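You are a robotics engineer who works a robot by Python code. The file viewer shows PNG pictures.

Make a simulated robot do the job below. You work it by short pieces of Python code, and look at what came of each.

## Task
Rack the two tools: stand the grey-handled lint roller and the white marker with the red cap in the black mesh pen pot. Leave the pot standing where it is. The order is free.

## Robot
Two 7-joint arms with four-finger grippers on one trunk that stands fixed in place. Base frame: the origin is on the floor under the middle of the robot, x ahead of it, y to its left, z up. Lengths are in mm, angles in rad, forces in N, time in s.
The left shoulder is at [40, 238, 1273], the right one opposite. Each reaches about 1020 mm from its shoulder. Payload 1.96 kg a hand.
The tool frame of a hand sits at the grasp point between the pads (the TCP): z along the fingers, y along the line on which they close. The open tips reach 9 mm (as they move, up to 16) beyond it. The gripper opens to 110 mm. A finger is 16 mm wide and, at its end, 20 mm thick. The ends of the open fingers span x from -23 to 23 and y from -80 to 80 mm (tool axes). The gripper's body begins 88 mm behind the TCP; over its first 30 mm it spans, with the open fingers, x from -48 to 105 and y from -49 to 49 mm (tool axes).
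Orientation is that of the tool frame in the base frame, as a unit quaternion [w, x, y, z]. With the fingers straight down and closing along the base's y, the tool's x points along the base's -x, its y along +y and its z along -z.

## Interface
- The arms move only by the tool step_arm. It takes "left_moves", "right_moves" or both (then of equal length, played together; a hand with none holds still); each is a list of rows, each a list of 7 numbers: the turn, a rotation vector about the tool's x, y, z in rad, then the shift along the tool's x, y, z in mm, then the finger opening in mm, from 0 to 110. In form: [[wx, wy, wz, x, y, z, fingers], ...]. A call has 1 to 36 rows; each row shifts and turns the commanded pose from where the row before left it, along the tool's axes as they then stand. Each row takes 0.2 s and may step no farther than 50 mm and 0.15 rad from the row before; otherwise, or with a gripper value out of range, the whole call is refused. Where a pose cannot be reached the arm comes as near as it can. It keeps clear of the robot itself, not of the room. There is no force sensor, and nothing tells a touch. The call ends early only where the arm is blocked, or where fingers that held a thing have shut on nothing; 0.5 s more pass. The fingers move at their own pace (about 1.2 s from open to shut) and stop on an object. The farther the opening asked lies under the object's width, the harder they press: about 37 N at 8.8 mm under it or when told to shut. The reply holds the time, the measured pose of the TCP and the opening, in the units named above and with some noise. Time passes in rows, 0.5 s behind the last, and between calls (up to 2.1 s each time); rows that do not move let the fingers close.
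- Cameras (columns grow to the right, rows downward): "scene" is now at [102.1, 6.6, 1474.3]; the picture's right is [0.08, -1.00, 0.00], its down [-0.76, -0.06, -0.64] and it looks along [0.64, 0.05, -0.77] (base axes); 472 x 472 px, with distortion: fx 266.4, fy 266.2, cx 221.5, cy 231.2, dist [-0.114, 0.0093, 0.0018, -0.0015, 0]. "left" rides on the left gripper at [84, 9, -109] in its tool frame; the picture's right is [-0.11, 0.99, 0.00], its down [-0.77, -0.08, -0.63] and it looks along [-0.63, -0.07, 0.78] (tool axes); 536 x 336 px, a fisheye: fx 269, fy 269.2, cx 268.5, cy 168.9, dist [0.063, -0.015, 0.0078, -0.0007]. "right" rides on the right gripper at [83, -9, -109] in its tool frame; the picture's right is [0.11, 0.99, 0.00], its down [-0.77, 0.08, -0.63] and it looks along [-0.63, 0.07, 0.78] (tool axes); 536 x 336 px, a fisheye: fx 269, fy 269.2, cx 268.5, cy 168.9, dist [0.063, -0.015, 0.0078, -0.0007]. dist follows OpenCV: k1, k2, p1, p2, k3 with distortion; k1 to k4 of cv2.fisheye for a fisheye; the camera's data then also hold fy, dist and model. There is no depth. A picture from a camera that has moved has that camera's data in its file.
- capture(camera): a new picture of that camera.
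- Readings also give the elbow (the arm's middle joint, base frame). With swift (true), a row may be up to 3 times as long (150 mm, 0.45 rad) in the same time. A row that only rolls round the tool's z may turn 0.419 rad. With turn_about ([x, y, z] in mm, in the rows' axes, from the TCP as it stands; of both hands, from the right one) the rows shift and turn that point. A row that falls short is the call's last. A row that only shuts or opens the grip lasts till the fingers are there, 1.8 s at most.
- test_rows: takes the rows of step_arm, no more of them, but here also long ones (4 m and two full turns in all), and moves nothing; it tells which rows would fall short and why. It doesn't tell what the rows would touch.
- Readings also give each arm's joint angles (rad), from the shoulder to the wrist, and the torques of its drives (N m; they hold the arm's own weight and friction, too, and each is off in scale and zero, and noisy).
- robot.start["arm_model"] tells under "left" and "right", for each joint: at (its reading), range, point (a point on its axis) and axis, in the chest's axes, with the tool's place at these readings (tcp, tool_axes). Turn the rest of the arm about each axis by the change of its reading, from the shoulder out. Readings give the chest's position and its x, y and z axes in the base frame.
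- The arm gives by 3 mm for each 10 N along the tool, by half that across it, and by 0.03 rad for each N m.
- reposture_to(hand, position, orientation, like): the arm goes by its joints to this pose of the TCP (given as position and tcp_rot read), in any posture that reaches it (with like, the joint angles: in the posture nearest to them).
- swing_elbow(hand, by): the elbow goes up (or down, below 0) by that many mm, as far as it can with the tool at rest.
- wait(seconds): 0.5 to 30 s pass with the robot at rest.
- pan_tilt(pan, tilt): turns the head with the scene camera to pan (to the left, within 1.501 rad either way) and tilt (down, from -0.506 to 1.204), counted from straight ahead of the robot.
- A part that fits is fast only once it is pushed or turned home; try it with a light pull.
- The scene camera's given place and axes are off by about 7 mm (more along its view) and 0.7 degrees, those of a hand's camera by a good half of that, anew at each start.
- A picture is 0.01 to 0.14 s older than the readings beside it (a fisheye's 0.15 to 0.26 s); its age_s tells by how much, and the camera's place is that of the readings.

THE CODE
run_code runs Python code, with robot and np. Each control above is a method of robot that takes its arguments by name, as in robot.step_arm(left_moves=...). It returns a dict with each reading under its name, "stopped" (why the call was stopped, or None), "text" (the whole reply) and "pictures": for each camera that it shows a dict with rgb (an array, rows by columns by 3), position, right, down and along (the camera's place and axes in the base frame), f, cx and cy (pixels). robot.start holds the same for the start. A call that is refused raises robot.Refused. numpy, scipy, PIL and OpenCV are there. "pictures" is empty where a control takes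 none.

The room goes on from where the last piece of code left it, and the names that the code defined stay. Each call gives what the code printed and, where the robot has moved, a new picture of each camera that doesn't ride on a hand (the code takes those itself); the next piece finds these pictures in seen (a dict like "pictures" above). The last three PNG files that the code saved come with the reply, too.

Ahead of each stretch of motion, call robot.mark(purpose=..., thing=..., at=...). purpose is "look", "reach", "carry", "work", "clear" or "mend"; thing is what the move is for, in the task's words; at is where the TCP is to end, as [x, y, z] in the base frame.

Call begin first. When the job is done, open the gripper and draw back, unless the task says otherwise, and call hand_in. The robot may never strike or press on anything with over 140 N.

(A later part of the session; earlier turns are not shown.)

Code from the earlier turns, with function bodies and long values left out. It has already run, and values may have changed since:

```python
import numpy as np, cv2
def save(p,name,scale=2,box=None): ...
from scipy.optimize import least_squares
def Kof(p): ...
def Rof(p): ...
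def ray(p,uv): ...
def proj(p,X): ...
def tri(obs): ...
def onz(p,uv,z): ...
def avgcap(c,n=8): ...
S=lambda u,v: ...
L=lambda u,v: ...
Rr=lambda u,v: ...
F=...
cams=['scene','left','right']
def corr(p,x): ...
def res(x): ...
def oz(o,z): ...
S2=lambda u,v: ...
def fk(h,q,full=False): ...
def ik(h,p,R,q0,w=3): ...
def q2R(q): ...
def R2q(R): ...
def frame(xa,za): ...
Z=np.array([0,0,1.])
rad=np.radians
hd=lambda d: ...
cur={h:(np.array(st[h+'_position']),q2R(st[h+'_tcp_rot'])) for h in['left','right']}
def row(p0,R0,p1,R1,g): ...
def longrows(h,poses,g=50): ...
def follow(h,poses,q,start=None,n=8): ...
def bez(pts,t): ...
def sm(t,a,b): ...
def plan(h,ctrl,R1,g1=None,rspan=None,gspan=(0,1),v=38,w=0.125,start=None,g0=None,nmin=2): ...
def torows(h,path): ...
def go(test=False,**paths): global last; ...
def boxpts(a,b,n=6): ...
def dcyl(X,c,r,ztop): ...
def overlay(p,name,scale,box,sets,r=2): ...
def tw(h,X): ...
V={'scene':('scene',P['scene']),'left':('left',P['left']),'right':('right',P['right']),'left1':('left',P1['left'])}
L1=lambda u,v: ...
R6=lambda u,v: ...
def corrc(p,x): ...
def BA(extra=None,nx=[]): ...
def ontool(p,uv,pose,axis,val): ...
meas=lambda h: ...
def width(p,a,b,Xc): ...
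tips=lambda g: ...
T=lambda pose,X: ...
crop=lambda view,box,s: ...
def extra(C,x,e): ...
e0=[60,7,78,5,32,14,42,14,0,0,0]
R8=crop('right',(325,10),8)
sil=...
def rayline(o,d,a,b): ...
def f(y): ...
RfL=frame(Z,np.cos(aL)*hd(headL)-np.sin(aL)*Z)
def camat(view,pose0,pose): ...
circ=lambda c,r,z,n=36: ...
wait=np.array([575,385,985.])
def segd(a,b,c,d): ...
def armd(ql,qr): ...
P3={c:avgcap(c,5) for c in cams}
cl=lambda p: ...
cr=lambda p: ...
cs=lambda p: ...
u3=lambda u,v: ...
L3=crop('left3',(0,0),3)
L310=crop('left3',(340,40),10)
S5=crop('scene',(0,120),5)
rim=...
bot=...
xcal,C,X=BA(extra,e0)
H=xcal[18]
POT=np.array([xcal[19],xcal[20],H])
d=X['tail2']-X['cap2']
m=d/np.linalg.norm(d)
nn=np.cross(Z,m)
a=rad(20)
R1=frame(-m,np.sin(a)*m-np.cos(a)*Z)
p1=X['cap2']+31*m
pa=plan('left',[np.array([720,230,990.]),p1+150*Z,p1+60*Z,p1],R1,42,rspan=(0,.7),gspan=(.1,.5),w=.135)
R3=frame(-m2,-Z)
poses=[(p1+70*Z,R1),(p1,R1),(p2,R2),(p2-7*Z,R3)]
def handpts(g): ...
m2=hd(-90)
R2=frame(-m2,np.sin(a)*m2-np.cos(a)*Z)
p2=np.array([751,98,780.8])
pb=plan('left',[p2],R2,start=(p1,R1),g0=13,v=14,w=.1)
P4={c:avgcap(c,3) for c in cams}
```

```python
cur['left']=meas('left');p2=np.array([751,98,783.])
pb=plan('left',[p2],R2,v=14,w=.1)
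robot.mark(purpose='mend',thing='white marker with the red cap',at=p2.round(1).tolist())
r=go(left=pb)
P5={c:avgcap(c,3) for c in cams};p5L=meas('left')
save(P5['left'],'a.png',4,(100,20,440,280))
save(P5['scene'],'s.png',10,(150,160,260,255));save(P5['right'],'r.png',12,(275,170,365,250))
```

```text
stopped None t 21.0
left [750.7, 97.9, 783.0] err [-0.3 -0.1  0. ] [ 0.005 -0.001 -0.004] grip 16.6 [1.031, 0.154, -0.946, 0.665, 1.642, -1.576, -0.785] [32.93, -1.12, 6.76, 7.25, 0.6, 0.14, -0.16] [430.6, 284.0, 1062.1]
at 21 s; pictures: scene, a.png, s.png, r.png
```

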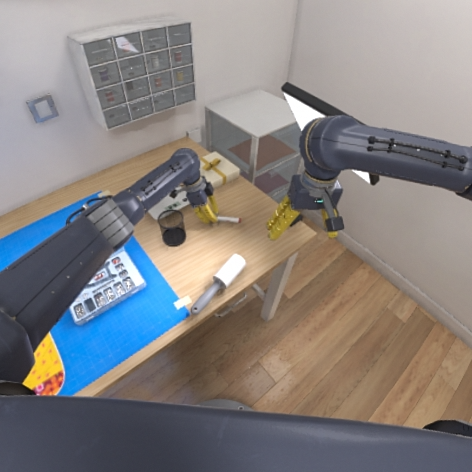

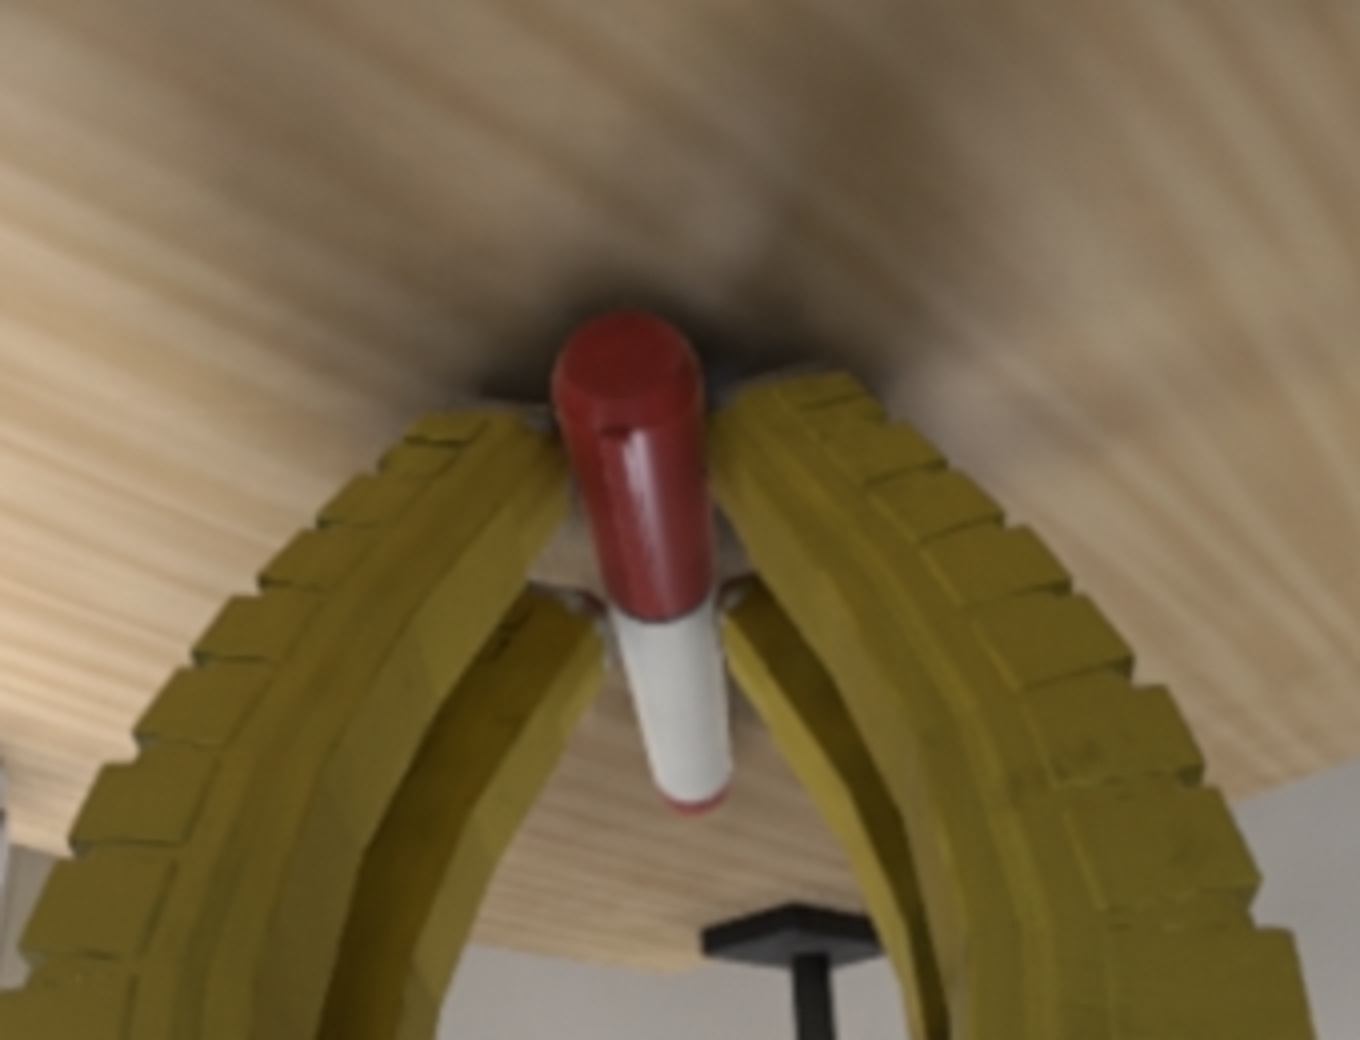

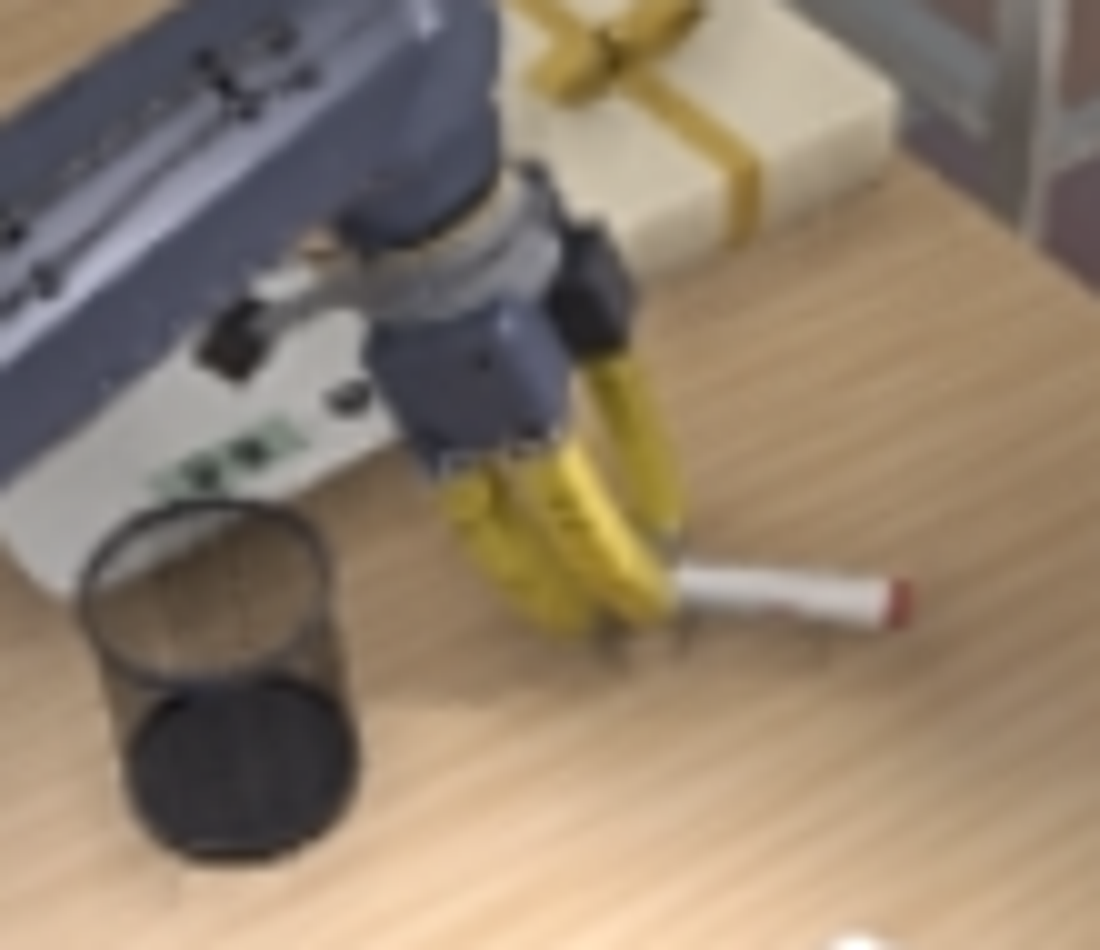

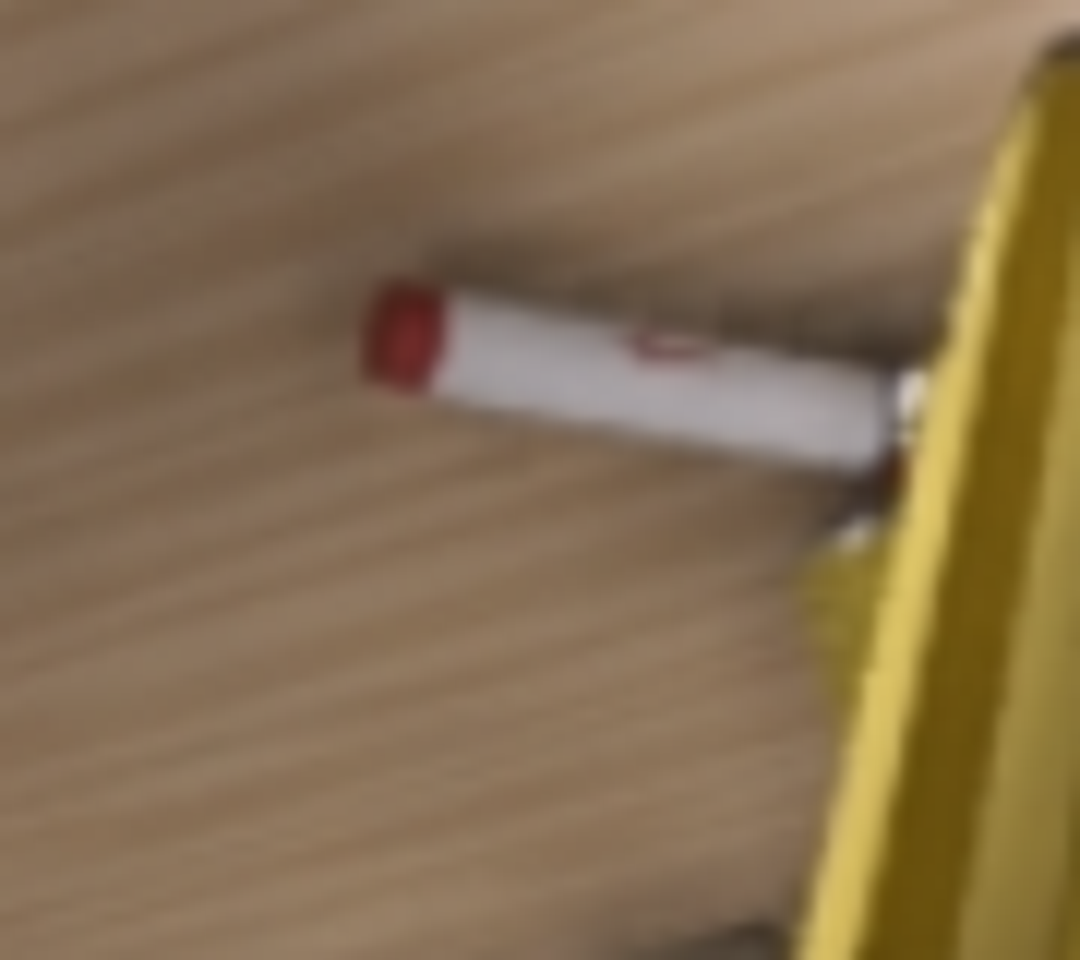

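```python
cp=lambda box,s:(lambda u,v:np.array(((u+.5)/s-.5+box[0],(v+.5)/s-.5+box[1])))
c4=cp((100,20),4)
ce=onz(cl(P5['left']),c4(627,358),769.5)
tl,e=tri([(cr(P5['right']),cp((275,170),12)(395,335)),(cs(P5['scene']),cp((150,160),10)(912,604)),(cl(P5['left']),c4(694,778))])
print(ce,tl,e,np.linalg.norm(tl-ce))
m3=tl-ce;m3[2]=0;m3/=np.linalg.norm(m3);print(m3)
cur['left']=meas('left');p,R=cur['left']
R3=frame(-m3,-Z);p3=ce+27.5*m3;p3[2]=774.2
pc=[(p-Z,R,28)]+plan('left',[(p+p3)/2+3*Z,p3],R3,start=(p-Z,R),g0=28,w=.11)+[(p3,R3,28),(p3,R3,12)]
print([round(dcyl(handpts(g)@R.T+p,POT,42,854)) for p,R,g in pc])
go(test=True,left=pc)
robot.mark(purpose='mend',thing='white marker with the red cap',at=p3.round(1).tolist())
r=go(left=pc)
P6={c:avgcap(c,3) for c in cams};p6L=meas('left')
save(P6['left'],'a.png',4,(100,20,440,280))
save(P6['scene'],'s.png',10,(150,160,260,255));save(P6['right'],'r.png',12,(275,170,365,250))
```

```text
[752.312 128.29  769.5  ] [748.552  -8.839 767.592] [1.5, 1.2, 0.7] 137.19376157613522
[-0.027 -1.     0.   ]
[16, 18, 21, 26, 31, 35, 37, 37, 37]
9 rows: every row is in reach
stopped None t 24.2
left [750.9, 99.7, 774.9] err [-0.658 -1.1    0.7  ] [0.003 0.003 0.003] grip 16.6 [1.096, 0.04, -1.103, 0.564, 1.457, -1.67, -0.623] [32.14, -1.78, 5.61, 6.09, -0.03, -0.09, -0.08] [440.4, 226.7, 1083.5]
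at 24 s; pictures: scene, a.png, s.png, r.png
```

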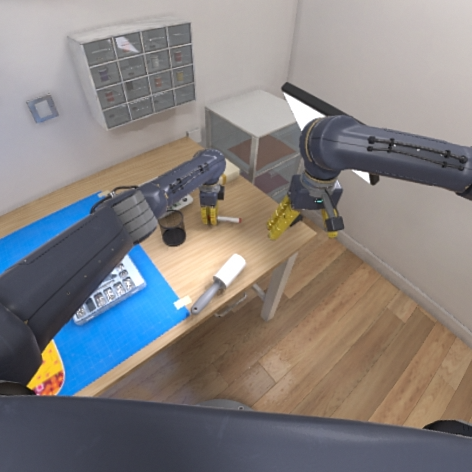

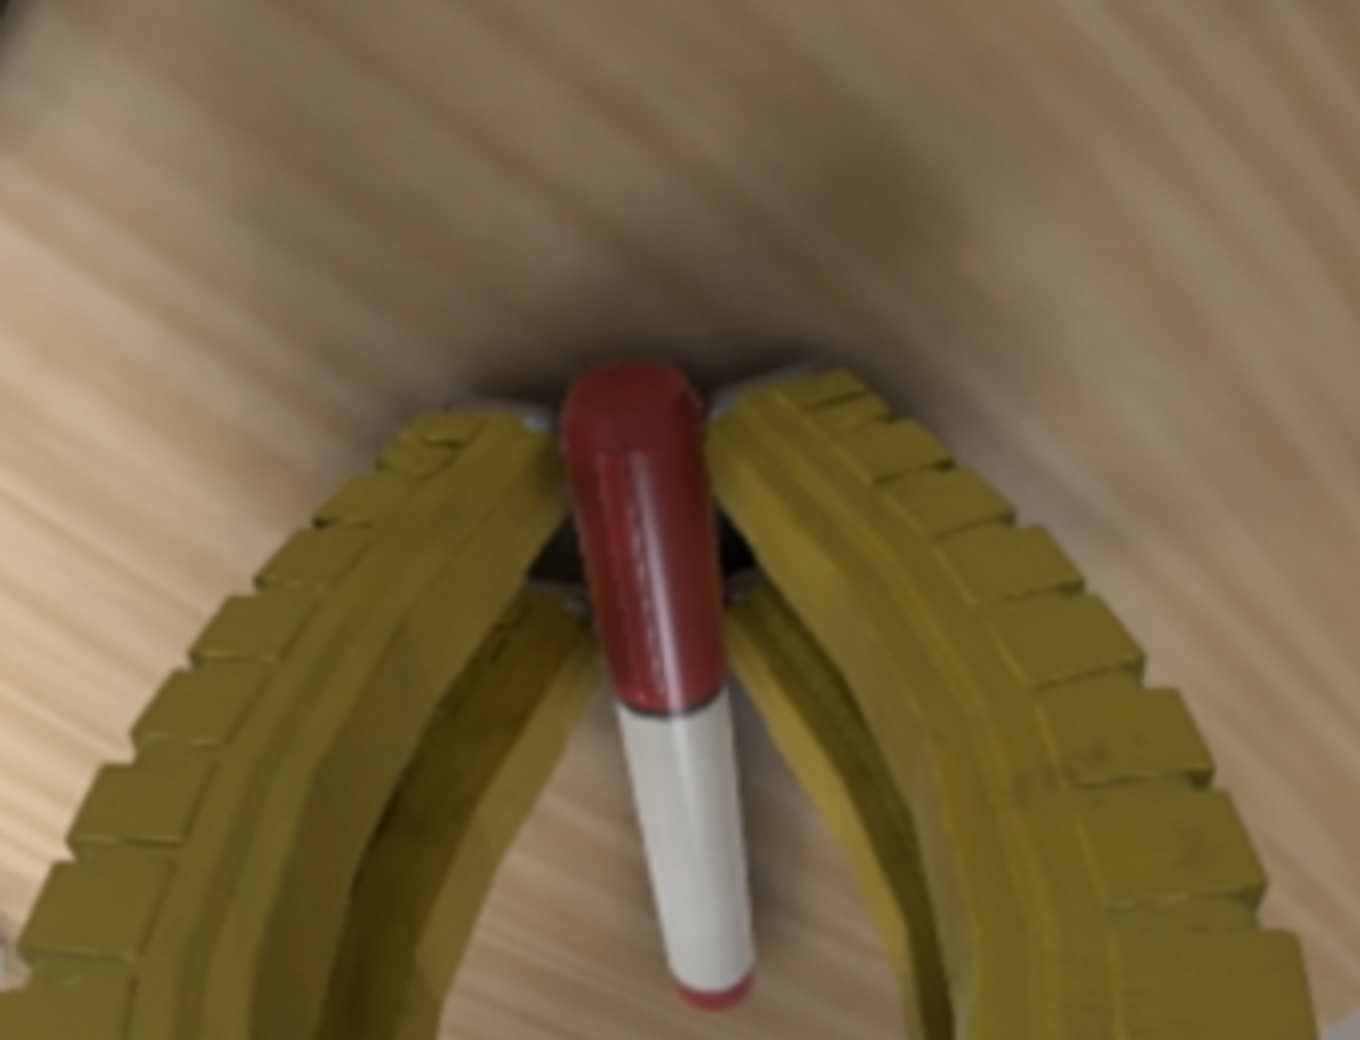

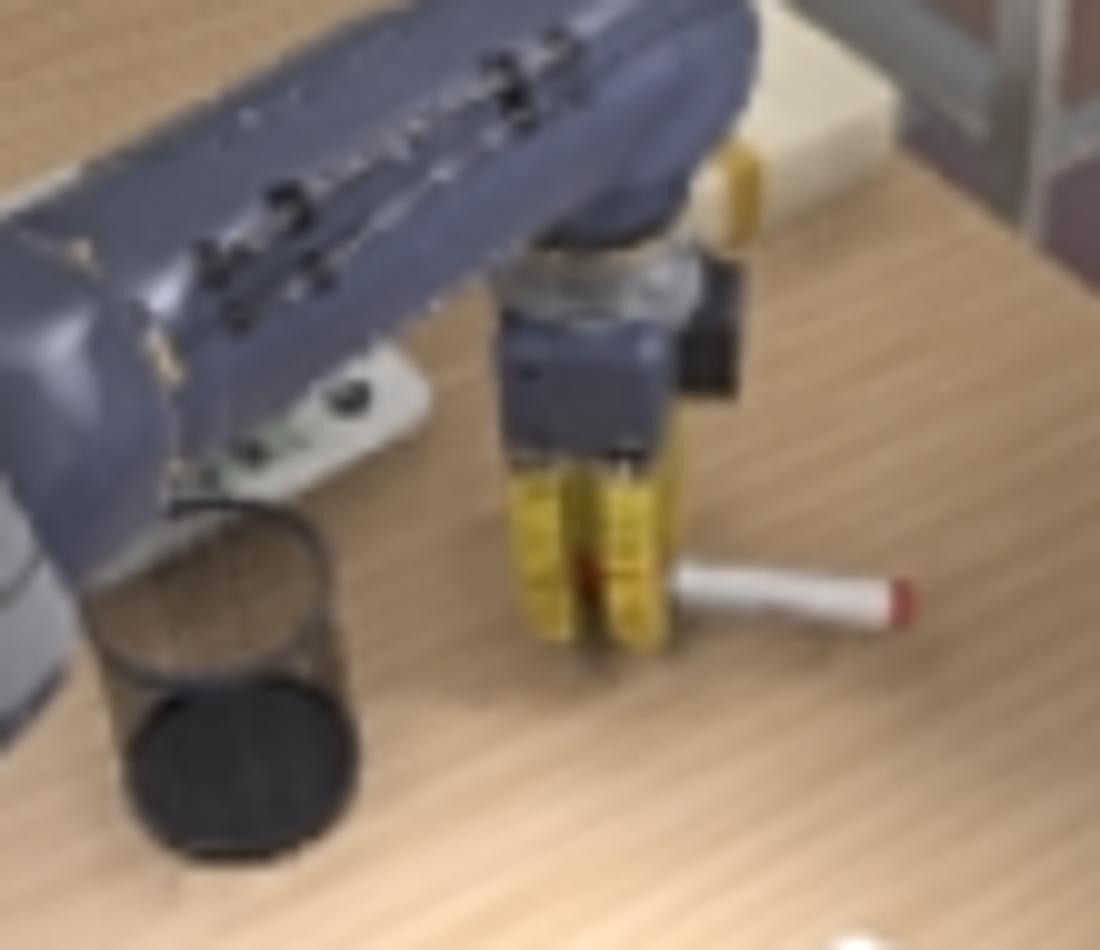

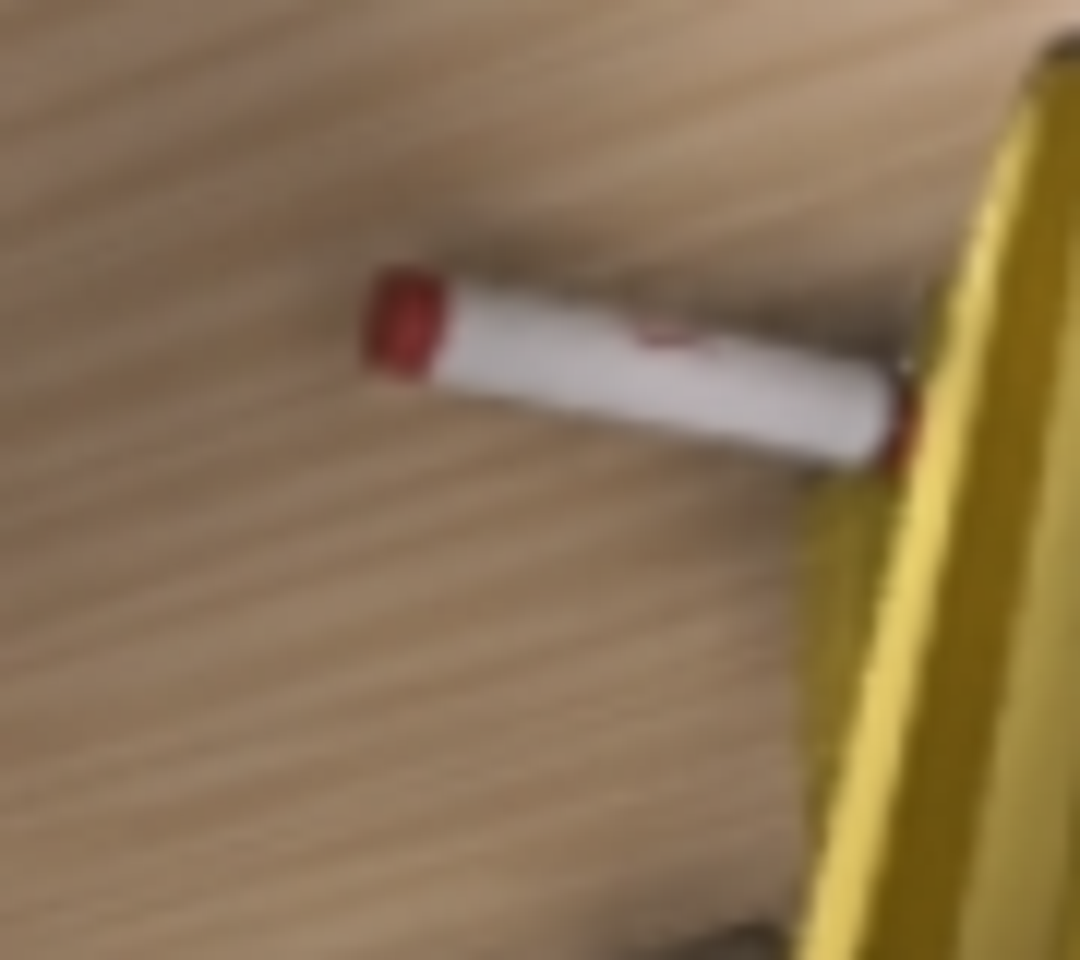

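```python
cur['left']=meas('left');p,R=cur['left']
robot.mark(purpose='carry',thing='white marker with the red cap',at=(p+45*Z).round(1).tolist())
r=go(left=plan('left',[p+45*Z],R,v=24))
P7={c:avgcap(c,3) for c in cams};p7L=meas('left')
save(P7['left'],'a.png',4,(100,20,440,280))
```

```text
stopped None t 25.6
left [751.7, 99.7, 820.0] err [0.8 0.  0.1] [0. 0. 0.] grip 16.4 [1.127, 0.099, -1.126, 0.719, 1.552, -1.794, -0.492] [33.15, -0.92, 6.84, 6.17, 0.05, -0.14, -0.1] [449.0, 251.9, 1098.1]
at 26 s; pictures: scene, a.png
```

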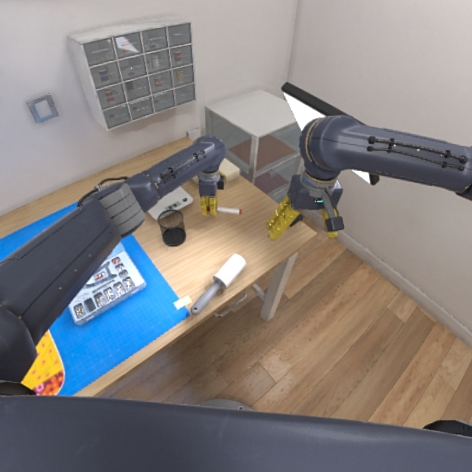

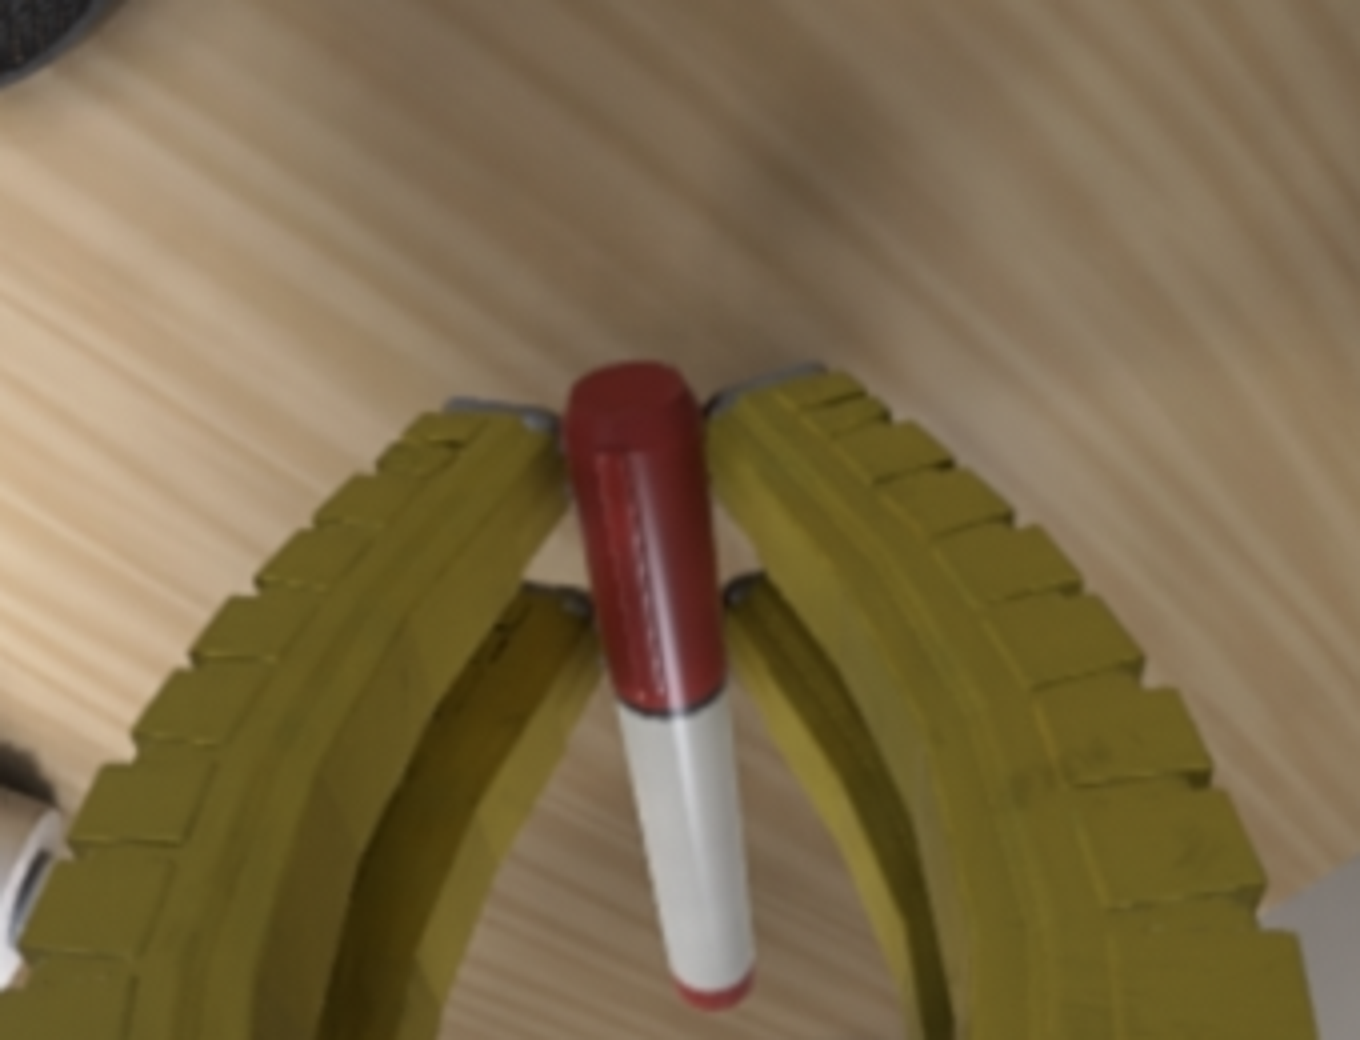

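```python
cur['left']=meas('left');p,R=cur['left']
mk_tool=np.linspace([28,0,6.5],[-110,0,7],10)
pathL=plan('left',[p+130*Z,np.array([690,260,1035.]),wait],RfL,rspan=(.05,1),w=.135)
cl1=min(dcyl(handpts(20)@R.T+p,POT,42,854) for p,R,g in pathL);cl2=min(dcyl(mk_tool@R.T+p,POT,42,854) for p,R,g in pathL);print(cl1,cl2)
tr=robot.test_rows(left_moves=torows('left',pathL))['text'];print(tr)
assert cl1>30 and cl2>30 and 'every row' in tr
robot.mark(purpose='carry',thing='white marker with the red cap',at=wait.tolist())
r=go(left=pathL)
s=least_squares(f,[44,783,-10,25]);print(s.x)
A=np.array([480,s.x[0],s.x[1]]);B=np.array([570,s.x[2],s.x[1]]);u=(B-A)/np.linalg.norm(B-A)
RgR=frame(-u,-Z);pgR=A-70*u;preR=pgR+60*Z
if r['stopped'] is None and r['left_grip_width']>15:
    cur['right']=meas('right')
    pathR=plan('right',[np.array([440,45,970.]),preR],RgR,62,rspan=(0,.95))
    tr=robot.test_rows(right_moves=torows('right',pathR))['text'];print(tr)
    if 'every row' in tr:
        robot.mark(purpose='reach',thing='grey-handled lint roller',at=pgR.round(1).tolist())
        r=go(right=pathR)
P8={c:avgcap(c,5) for c in cams};p8L=meas('left');p8R=meas('right')
save(P8['left'],'l.png',3);save(P8['right'],'r.png',3);save(P8['scene'],'s.png',5,(0,120,300,360))
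```

```text
53.28262806545847 51.41189239767815
every row is in reach
stopped None t 30.3
left [576.4, 383.9, 982.3] err [ 1.4 -1.1 -2.7] [-0.004 -0.002 -0.   ] grip 16.4 [0.761, 1.347, -1.279, 2.154, -0.068, -0.639, -1.4] [12.47, 15.3, 11.2, 4.14, -0.55, -0.33, -0.08] [139.2, 662.0, 1186.6]
[ 43.742 781.564 -11.53   25.494]
every row is in reach
stopped None t 33.3
right [419.6, 80.9, 841.0] err [-0.751  0.525 -0.564] [-0.001 -0.004  0.004] grip 62.1 [1.278, 0.11, -1.801, 1.836, 1.724, -1.686, 2.848] [26.03, -2.45, 9.66, 2.86, 0.21, -0.42, 0.03] [460.9, -253.8, 1137.6]
at 33 s; pictures: scene, l.png, r.png, s.png
```

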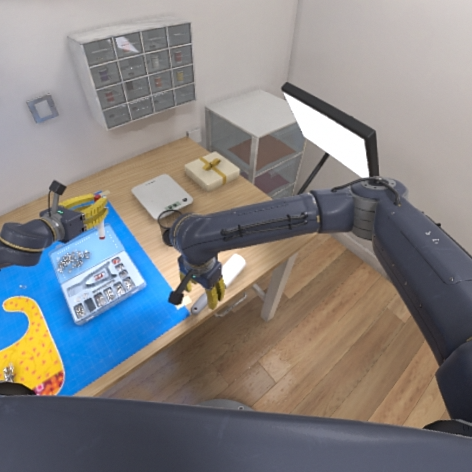

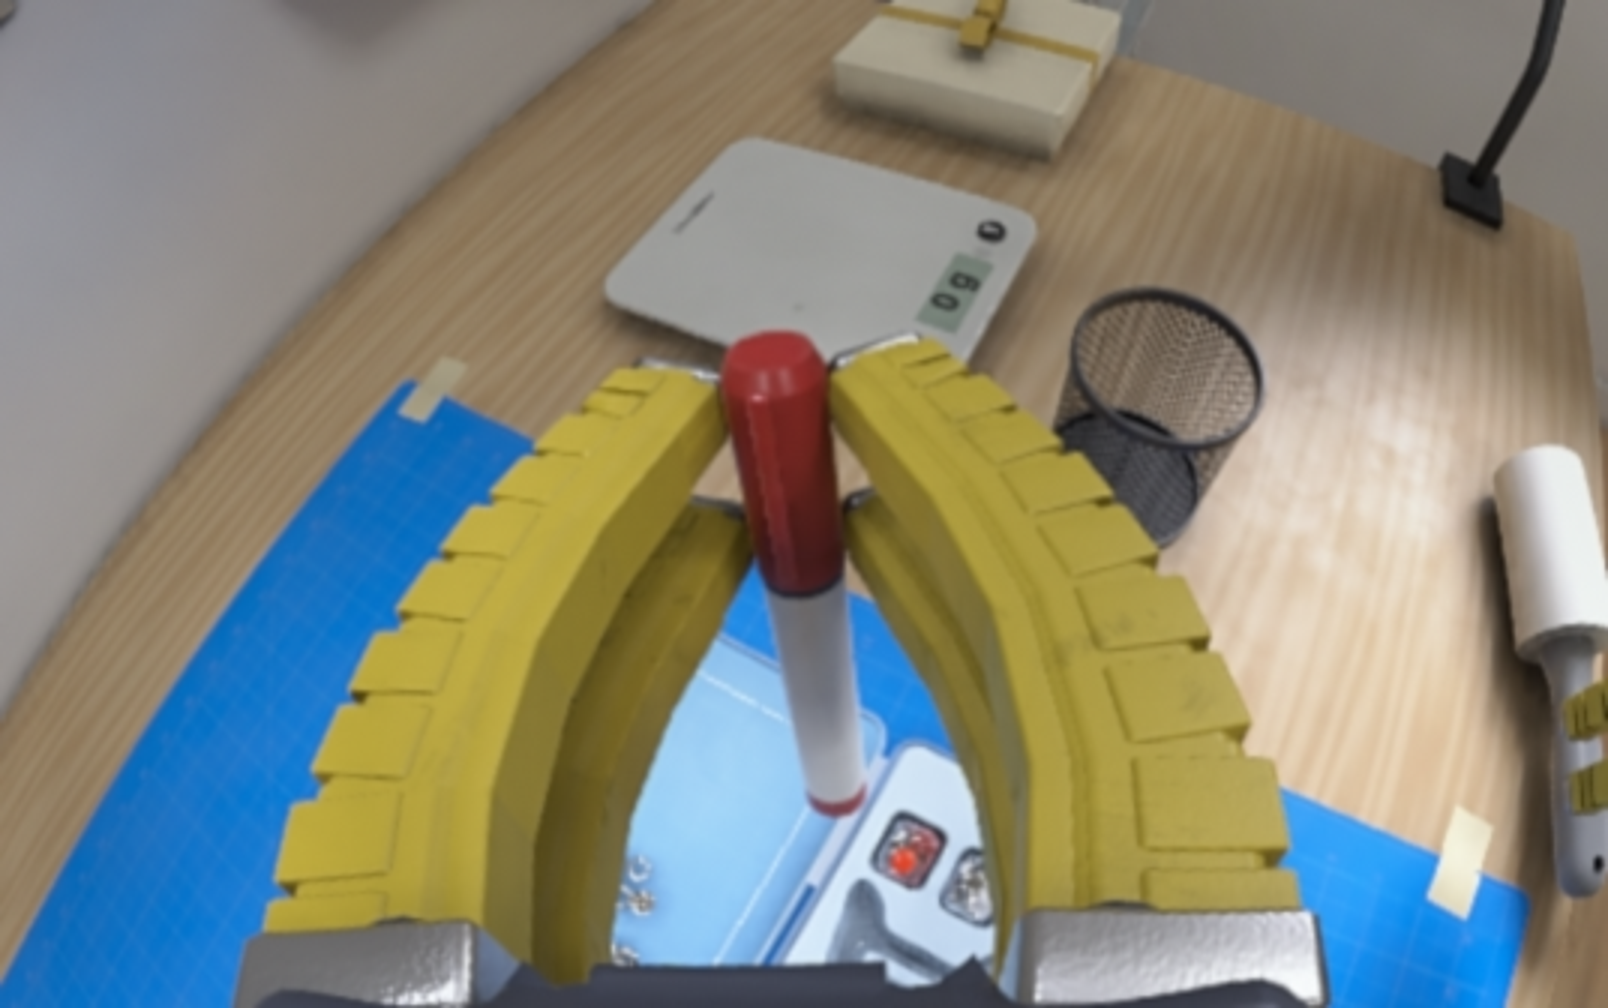

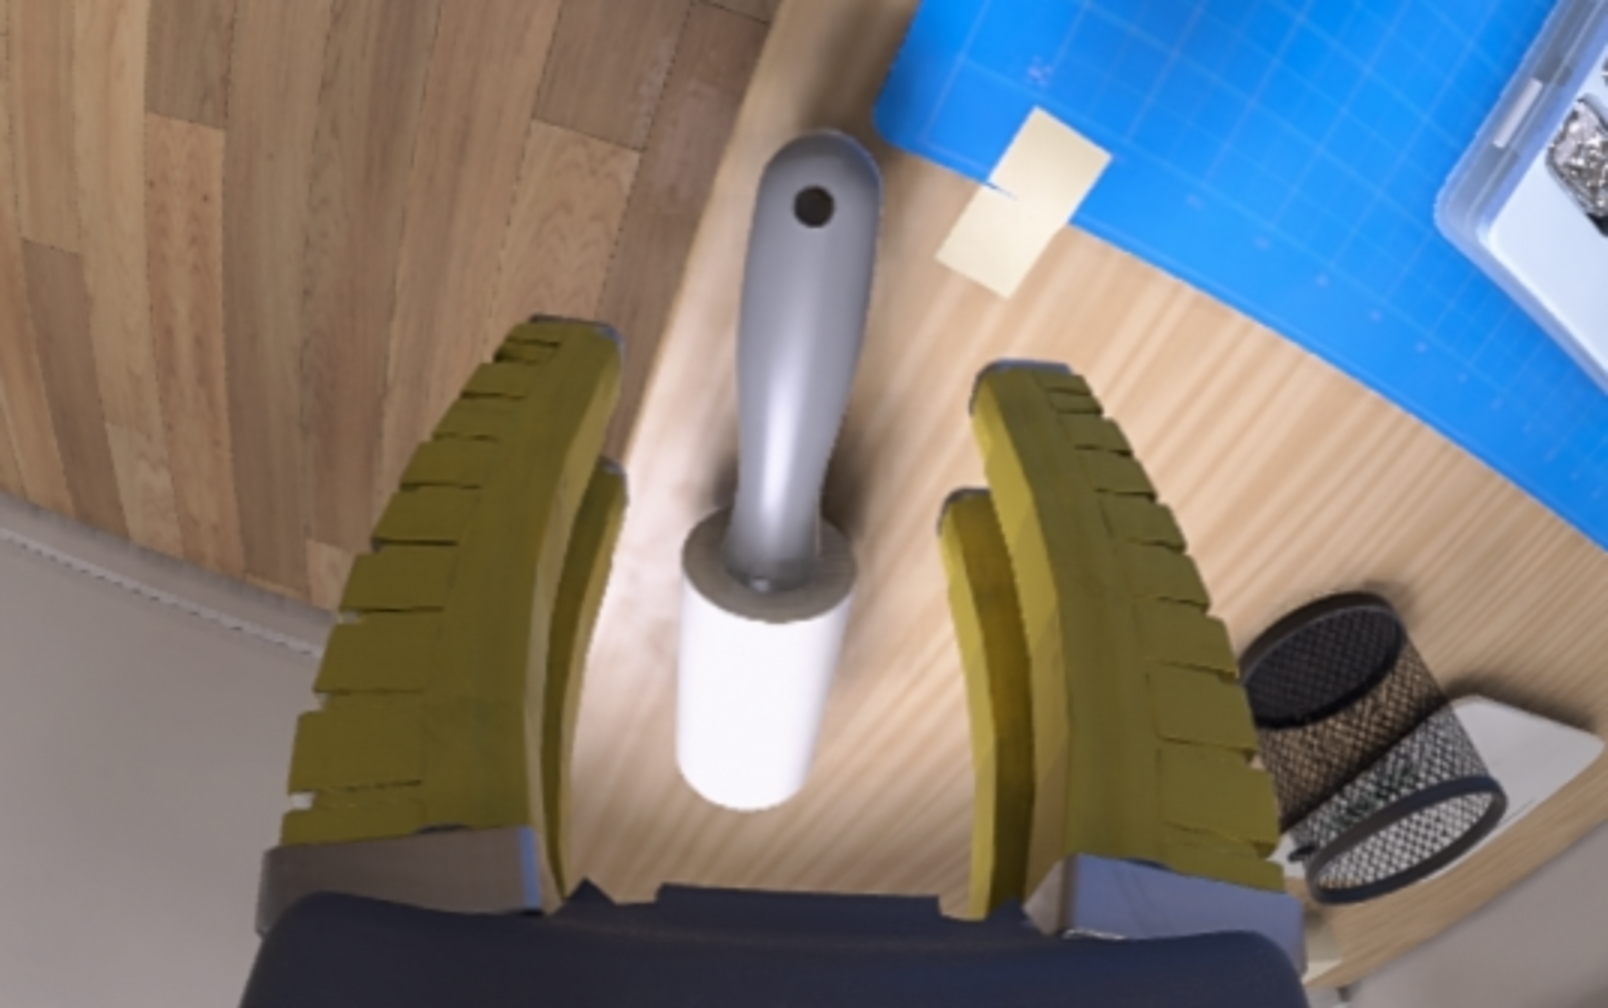

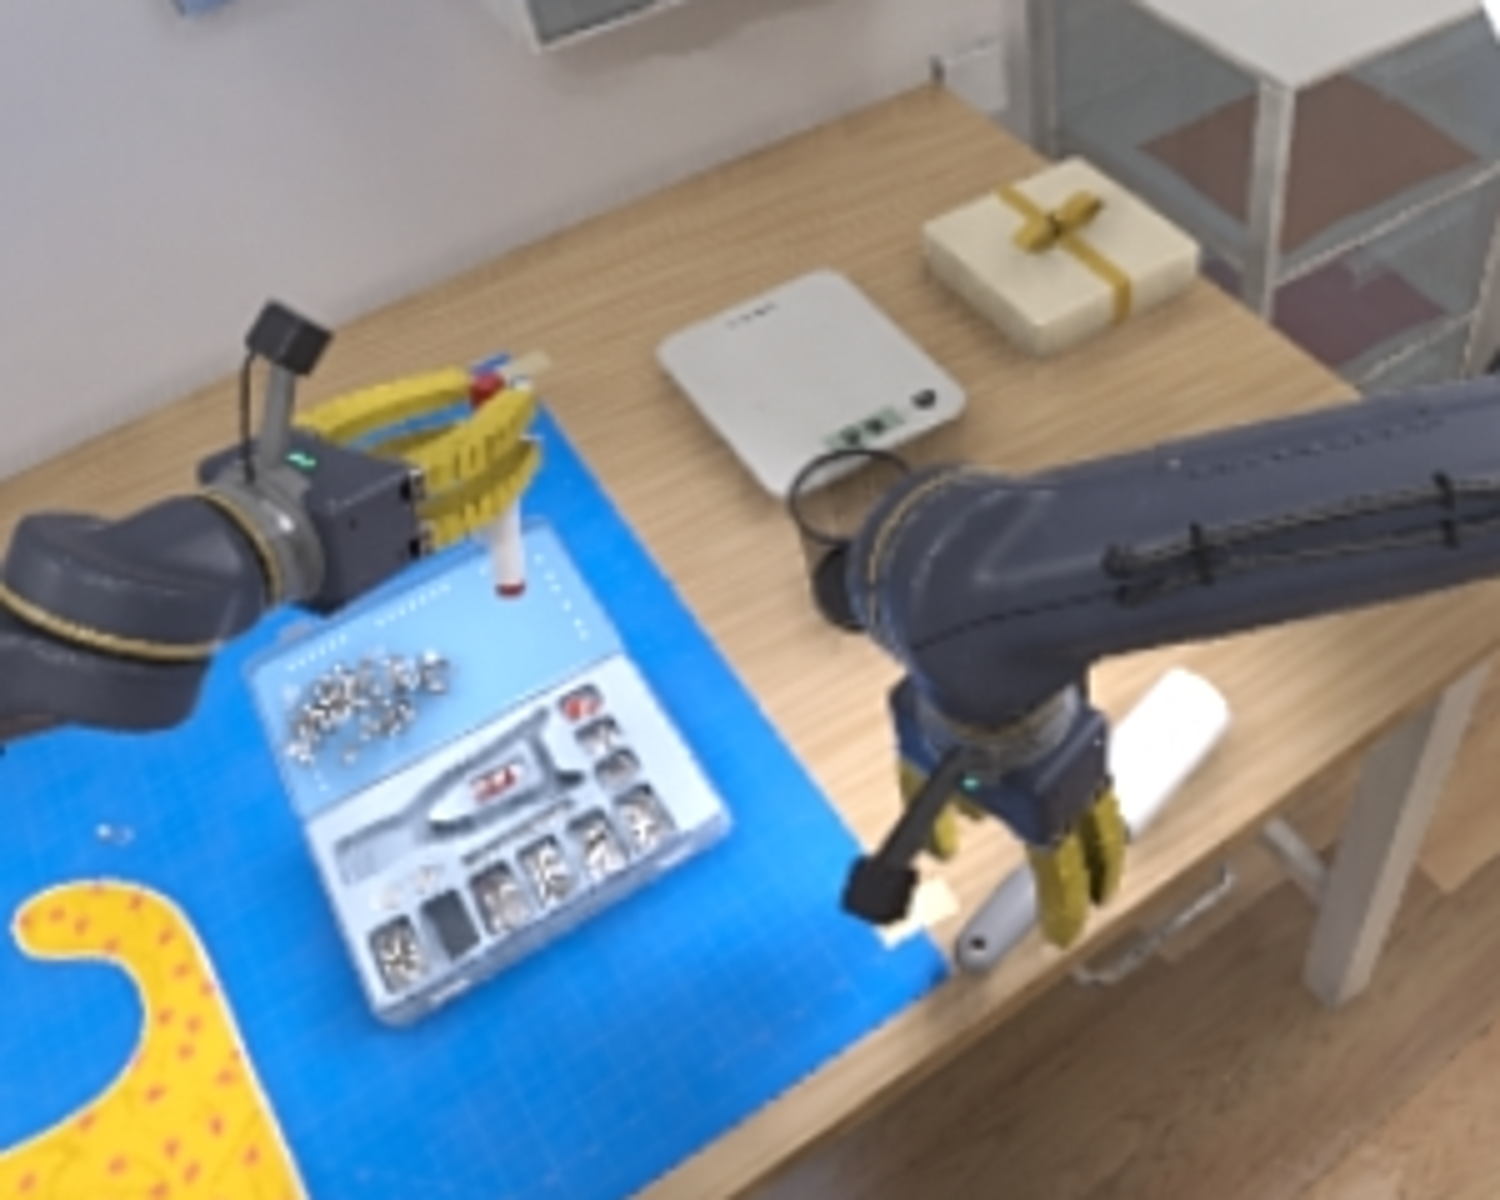

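```python
V['right8']=('right',P8['right']);V['left8']=('left',P8['left']);Q=crop('right8',(0,0),3)
F['hole'][0].append(Q(814,206));F['tapeA'][0].append(Q(1008,299));F['tapeB'][0].append(Q(935,258));F['tapeC'][0].append(Q(1036,107));F['tapeD'][0].append(Q(1112,156))
rim+=[Q(1312,885),Q(1335,848),Q(1380,815),Q(1430,790),Q(1480,782),Q(1502,800),Q(1480,836),Q(1430,872),Q(1380,893),Q(1335,899)]
bot+=[Q(1250,650),Q(1300,610),Q(1360,590),Q(1398,610),Q(1400,655),Q(1350,708),Q(1280,728)]
xcal,C,X=BA(extra,e0);H=xcal[18];POT=np.array([xcal[19],xcal[20],H])
sil+=[Q(681,560),Q(678,660),Q(677,750),Q(857,580),Q(835,670),Q(811,765),L3(1496,475),L3(1507,560),L3(1518,640),L3(1585,460),L3(1600,530)]
s=least_squares(f,[44,783,-10,25]);print(s.x,s.fun.round(1))
A=np.array([480,s.x[0],s.x[1]]);B=np.array([570,s.x[2],s.x[1]]);u=(B-A)/np.linalg.norm(B-A);print(u)
for a_,b_ in [((760,180),(881,190)),((748,235),(877,245)),((740,290),(868,300)),((737,345),(856,355)),((739,400),(842,410)),((739,470),(824,478)),((726,540),(820,548))]:
    ra,rb=[rayline(*ray(C['right8'],Q(*o)[1]),A,B) for o in(a_,b_)];print(np.round([ra[1],ra[0]-rb[0],(ra[0]+rb[0])/2],1))
for o in [R8(104,745),R8(262,966),R8(540,397),R8(719,637),R8(120,803),R8(203,922),Q(681,556),Q(857,572),Q(822,128)]: print(o[0],np.round(rayline(*ray(C[o[0]],o[1]),A,B),1))
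print('hole',(X['hole']-A)@u,(X['hole']-A)@np.cross(Z,u),X['hole'][2]-A[2])
save(P7['left'],'a.png',8,(30,170,160,300))
```

```text
[[ 2.113  3.144  1.061 -0.879 -3.231 -5.631]
 [ 2.457 -2.712 -0.798 -3.688  1.965  0.865]
 [ 3.654  1.134 -3.313  3.714  2.768  2.832]] [757.92  658.404 216.193 850.556  39.849  42.378]
[0.996 0.732 0.476 1.017 0.25  0.602]
hole [392.3 100.1 792.3] [[0.1, -0.0], [0.6, 1.3], [-0.5, -0.3], [-0.5, -0.2]]
corner [ 720.6 -280.5  757.6] [[-0.0, -0.1], [-0.1, 0.5], [-0.1, 0.0], [0.2, 0.5]]
tapeA [446.5 132.2 758. ] [[0.1, -0.2], [0.5, 0.2], [-0.2, -0.6], [-0.3, -0.3]]
tapeB [428.3 117.9 757.4] [[0.1, -0.6], [0.7, 1.3], [-0.2, 1.4], [-0.6, 0.1]]
tapeC [400.1 154.8 759.1] [[0.3, -0.6], [0.7, 0.6], [-0.4, -1.6], [-0.4, -0.7]]
tapeD [418.6 169.4 758.9] [[0.5, -0.7], [0.4, 0.4], [-0.1, -1.5], [-0.1, -0.8]]
tape2 [856.7 555.2 758.6] [[0.7, -0.9], [0.1, -0.3], [0.7, -0.1], [-0.0, -0.3]]
matc [874.2 576.  758.7] [[-0.4, -0.1], [0.2, 0.5], [0.5, -0.7], [0.7, -0.2]]
capjoin [826.4  44.8 767.1] [[0.1, -0.1], [-1.8, -0.1], [-0.2, 0.3], [0.1, -0.3]]
tail [884.  -19.8 766.6] [[-0.2, -0.4], [-0.6, -1.0], [-0.3, 0.9], [0.1, -0.3]]
red [529.7 376.2 780.2] [[-0.4, 0.2], [0.1, 0.0], [0.1, -0.2], [0.1, -0.3]]
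btn [828.8 208.5 774.6] [[-0.1, 0.3], [0.4, 0.7], [0.6, 0.2]]
logo [919.8 370.  772.6] [[0.0, -0.0], [0.3, -0.2], [0.1, -0.2]]
bow [1017.2  124.   805.2] [[0.6, 0.6], [-0.2, -1.1], [0.3, 0.2]]
clamp [ 776.8 -156.3  757.6] [[-0.0, 0.2], [0.0, -0.1]]
clamp2 [ 744.4 -189.7  756.7] [[-0.1, 0.4], [0.1, -0.3]]
latch [666.6 496.6 776.4] [[-1.0, 0.2], [-0.2, 0.1], [-0.1, 0.0]]
capend [793.   82.2 767.7] [[0.6, 0.2], [-0.3, 0.6], [-0.0, -0.2]]
cap2 [786.2 135.2 767.1] [[-0.6, 0.2], [0.2, -0.3]]
join2 [803.4  87.7 767.1] [[-0.4, -0.1], [0.0, 0.7], [-0.4, 0.3]]
tail2 [835.8   6.4 766.1] [[-0.3, -0.0], [0.3, 0.2], [-0.0, 0.6]]
[ 45.12  781.045 -11.512  25.537] [-0.8  0.5  1.6 -1.  -0.7 -0.5 -1.8 -0.7  0.2 -0.  -0.3 -1.4 -0.5 -0.6 -0.1  1.1  1.6  1.2 -0.9 -0.6 -0.5  1.3  0.9  0.2 -1.9 -0.1 -0.7  2.5  1.8]
[ 0.846 -0.533  0.   ]
[-104.5   25.9   -1.5]
[-91.7  28.5  -1.3]
[-78.2  29.4  -1.1]
[-63.9  28.4  -1. ]
[-48.5  25.8  -1.3]
[-26.9  22.6  -1.2]
[-2.  26.8 -1.3]
right [ 24.7 103.4]
right [-24.5 104.3]
right [26.8  3.4]
right [-25.    3.4]
right [ 14.6 107.6]
right [-11.8 108.4]
right8 [24.7  3.8]
right8 [-26.4   1.3]
right8 [  -0.2 -117.2]
hole -103.51596768740394 -0.16199791603027824 11.302465671525738
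at 33 s; pictures: a.png
```

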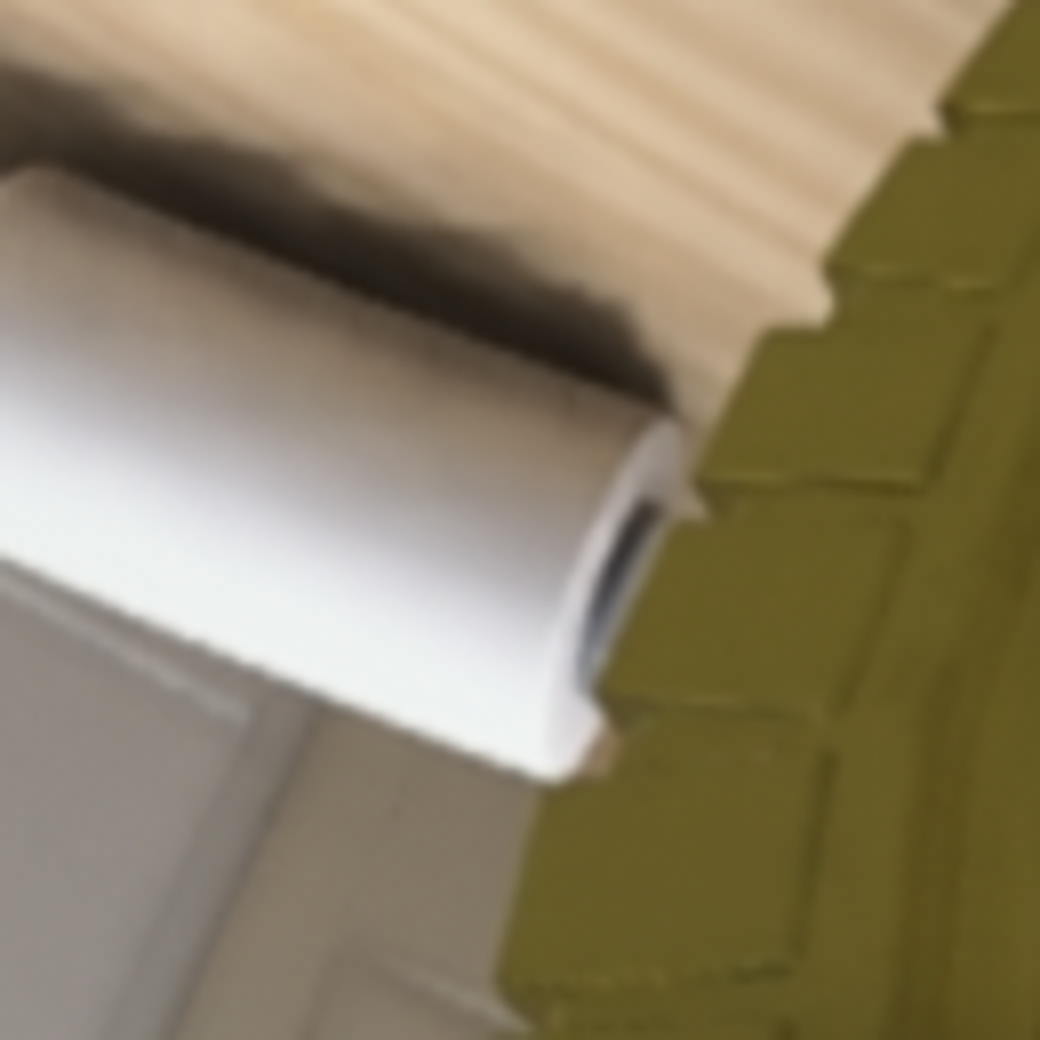

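```python
cur['right']=meas('right')
pgR=onz(C['right8'],Q(804,295)[1],782.5);pgR=pgR-u*((pgR-A)@u+77);pgR[2]=788.5;print(pgR,A-77*u)
RgR=frame(-u,-Z)
pa=plan('right',[pgR],RgR,46,v=24)+[(pgR,RgR,46),(pgR,RgR,18)]
pa+=plan('right',[pgR+40*Z],RgR,start=(pgR,RgR),g0=18,v=22)
tr=robot.test_rows(right_moves=torows('right',pa))['text'];print(tr);assert 'every row' in tr
k=len(pa)-len(plan('right',[pgR+40*Z],RgR,start=(pgR,RgR),g0=18,v=22))
robot.mark(purpose='reach',thing='grey-handled lint roller',at=pgR.round(1).tolist())
r=go(right=pa[:k])
P9={'right':avgcap('right',2)};p9R=meas('right')
save(P9['right'],'a.png',4,(100,20,440,336))
if 22<r['right_grip_width']<32:
    cur['right']=meas('right');p,R=cur['right']
    robot.mark(purpose='carry',thing='grey-handled lint roller',at=(p+40*Z).round(1).tolist())
    r=go(right=plan('right',[p+40*Z+np.array([8,4,0])],R,v=22))
    P10={c:avgcap(c,3) for c in cams};p10R=meas('right')
    save(P10['right'],'b.png',4,(100,20,440,336))
```

```text
[415.376  86.998 788.5  ] [414.829  86.129 781.045]
every row is in reach
stopped None t 36.1
right [414.9, 86.6, 791.0] err [-0.476 -0.398  2.5  ] [ 0.001  0.004 -0.002] grip 26.9 [1.189, 0.093, -1.829, 1.754, 1.627, -1.637, 2.808] [25.78, -4.3, 8.97, 3.23, 0.06, -0.32, -0.11] [448.7, -248.1, 1101.3]
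stopped None t 37.5
right [423.3, 91.0, 829.8] err [ 0.4  0.4 -1.2] [ 0.003  0.003 -0.002] grip 26.9 [1.253, 0.091, -1.796, 1.785, 1.714, -1.674, 2.833] [26.02, -4.0, 9.44, 2.85, 0.08, -0.42, -0.04] [462.1, -246.1, 1127.6]
at 37 s; pictures: scene, a.png, b.png
```

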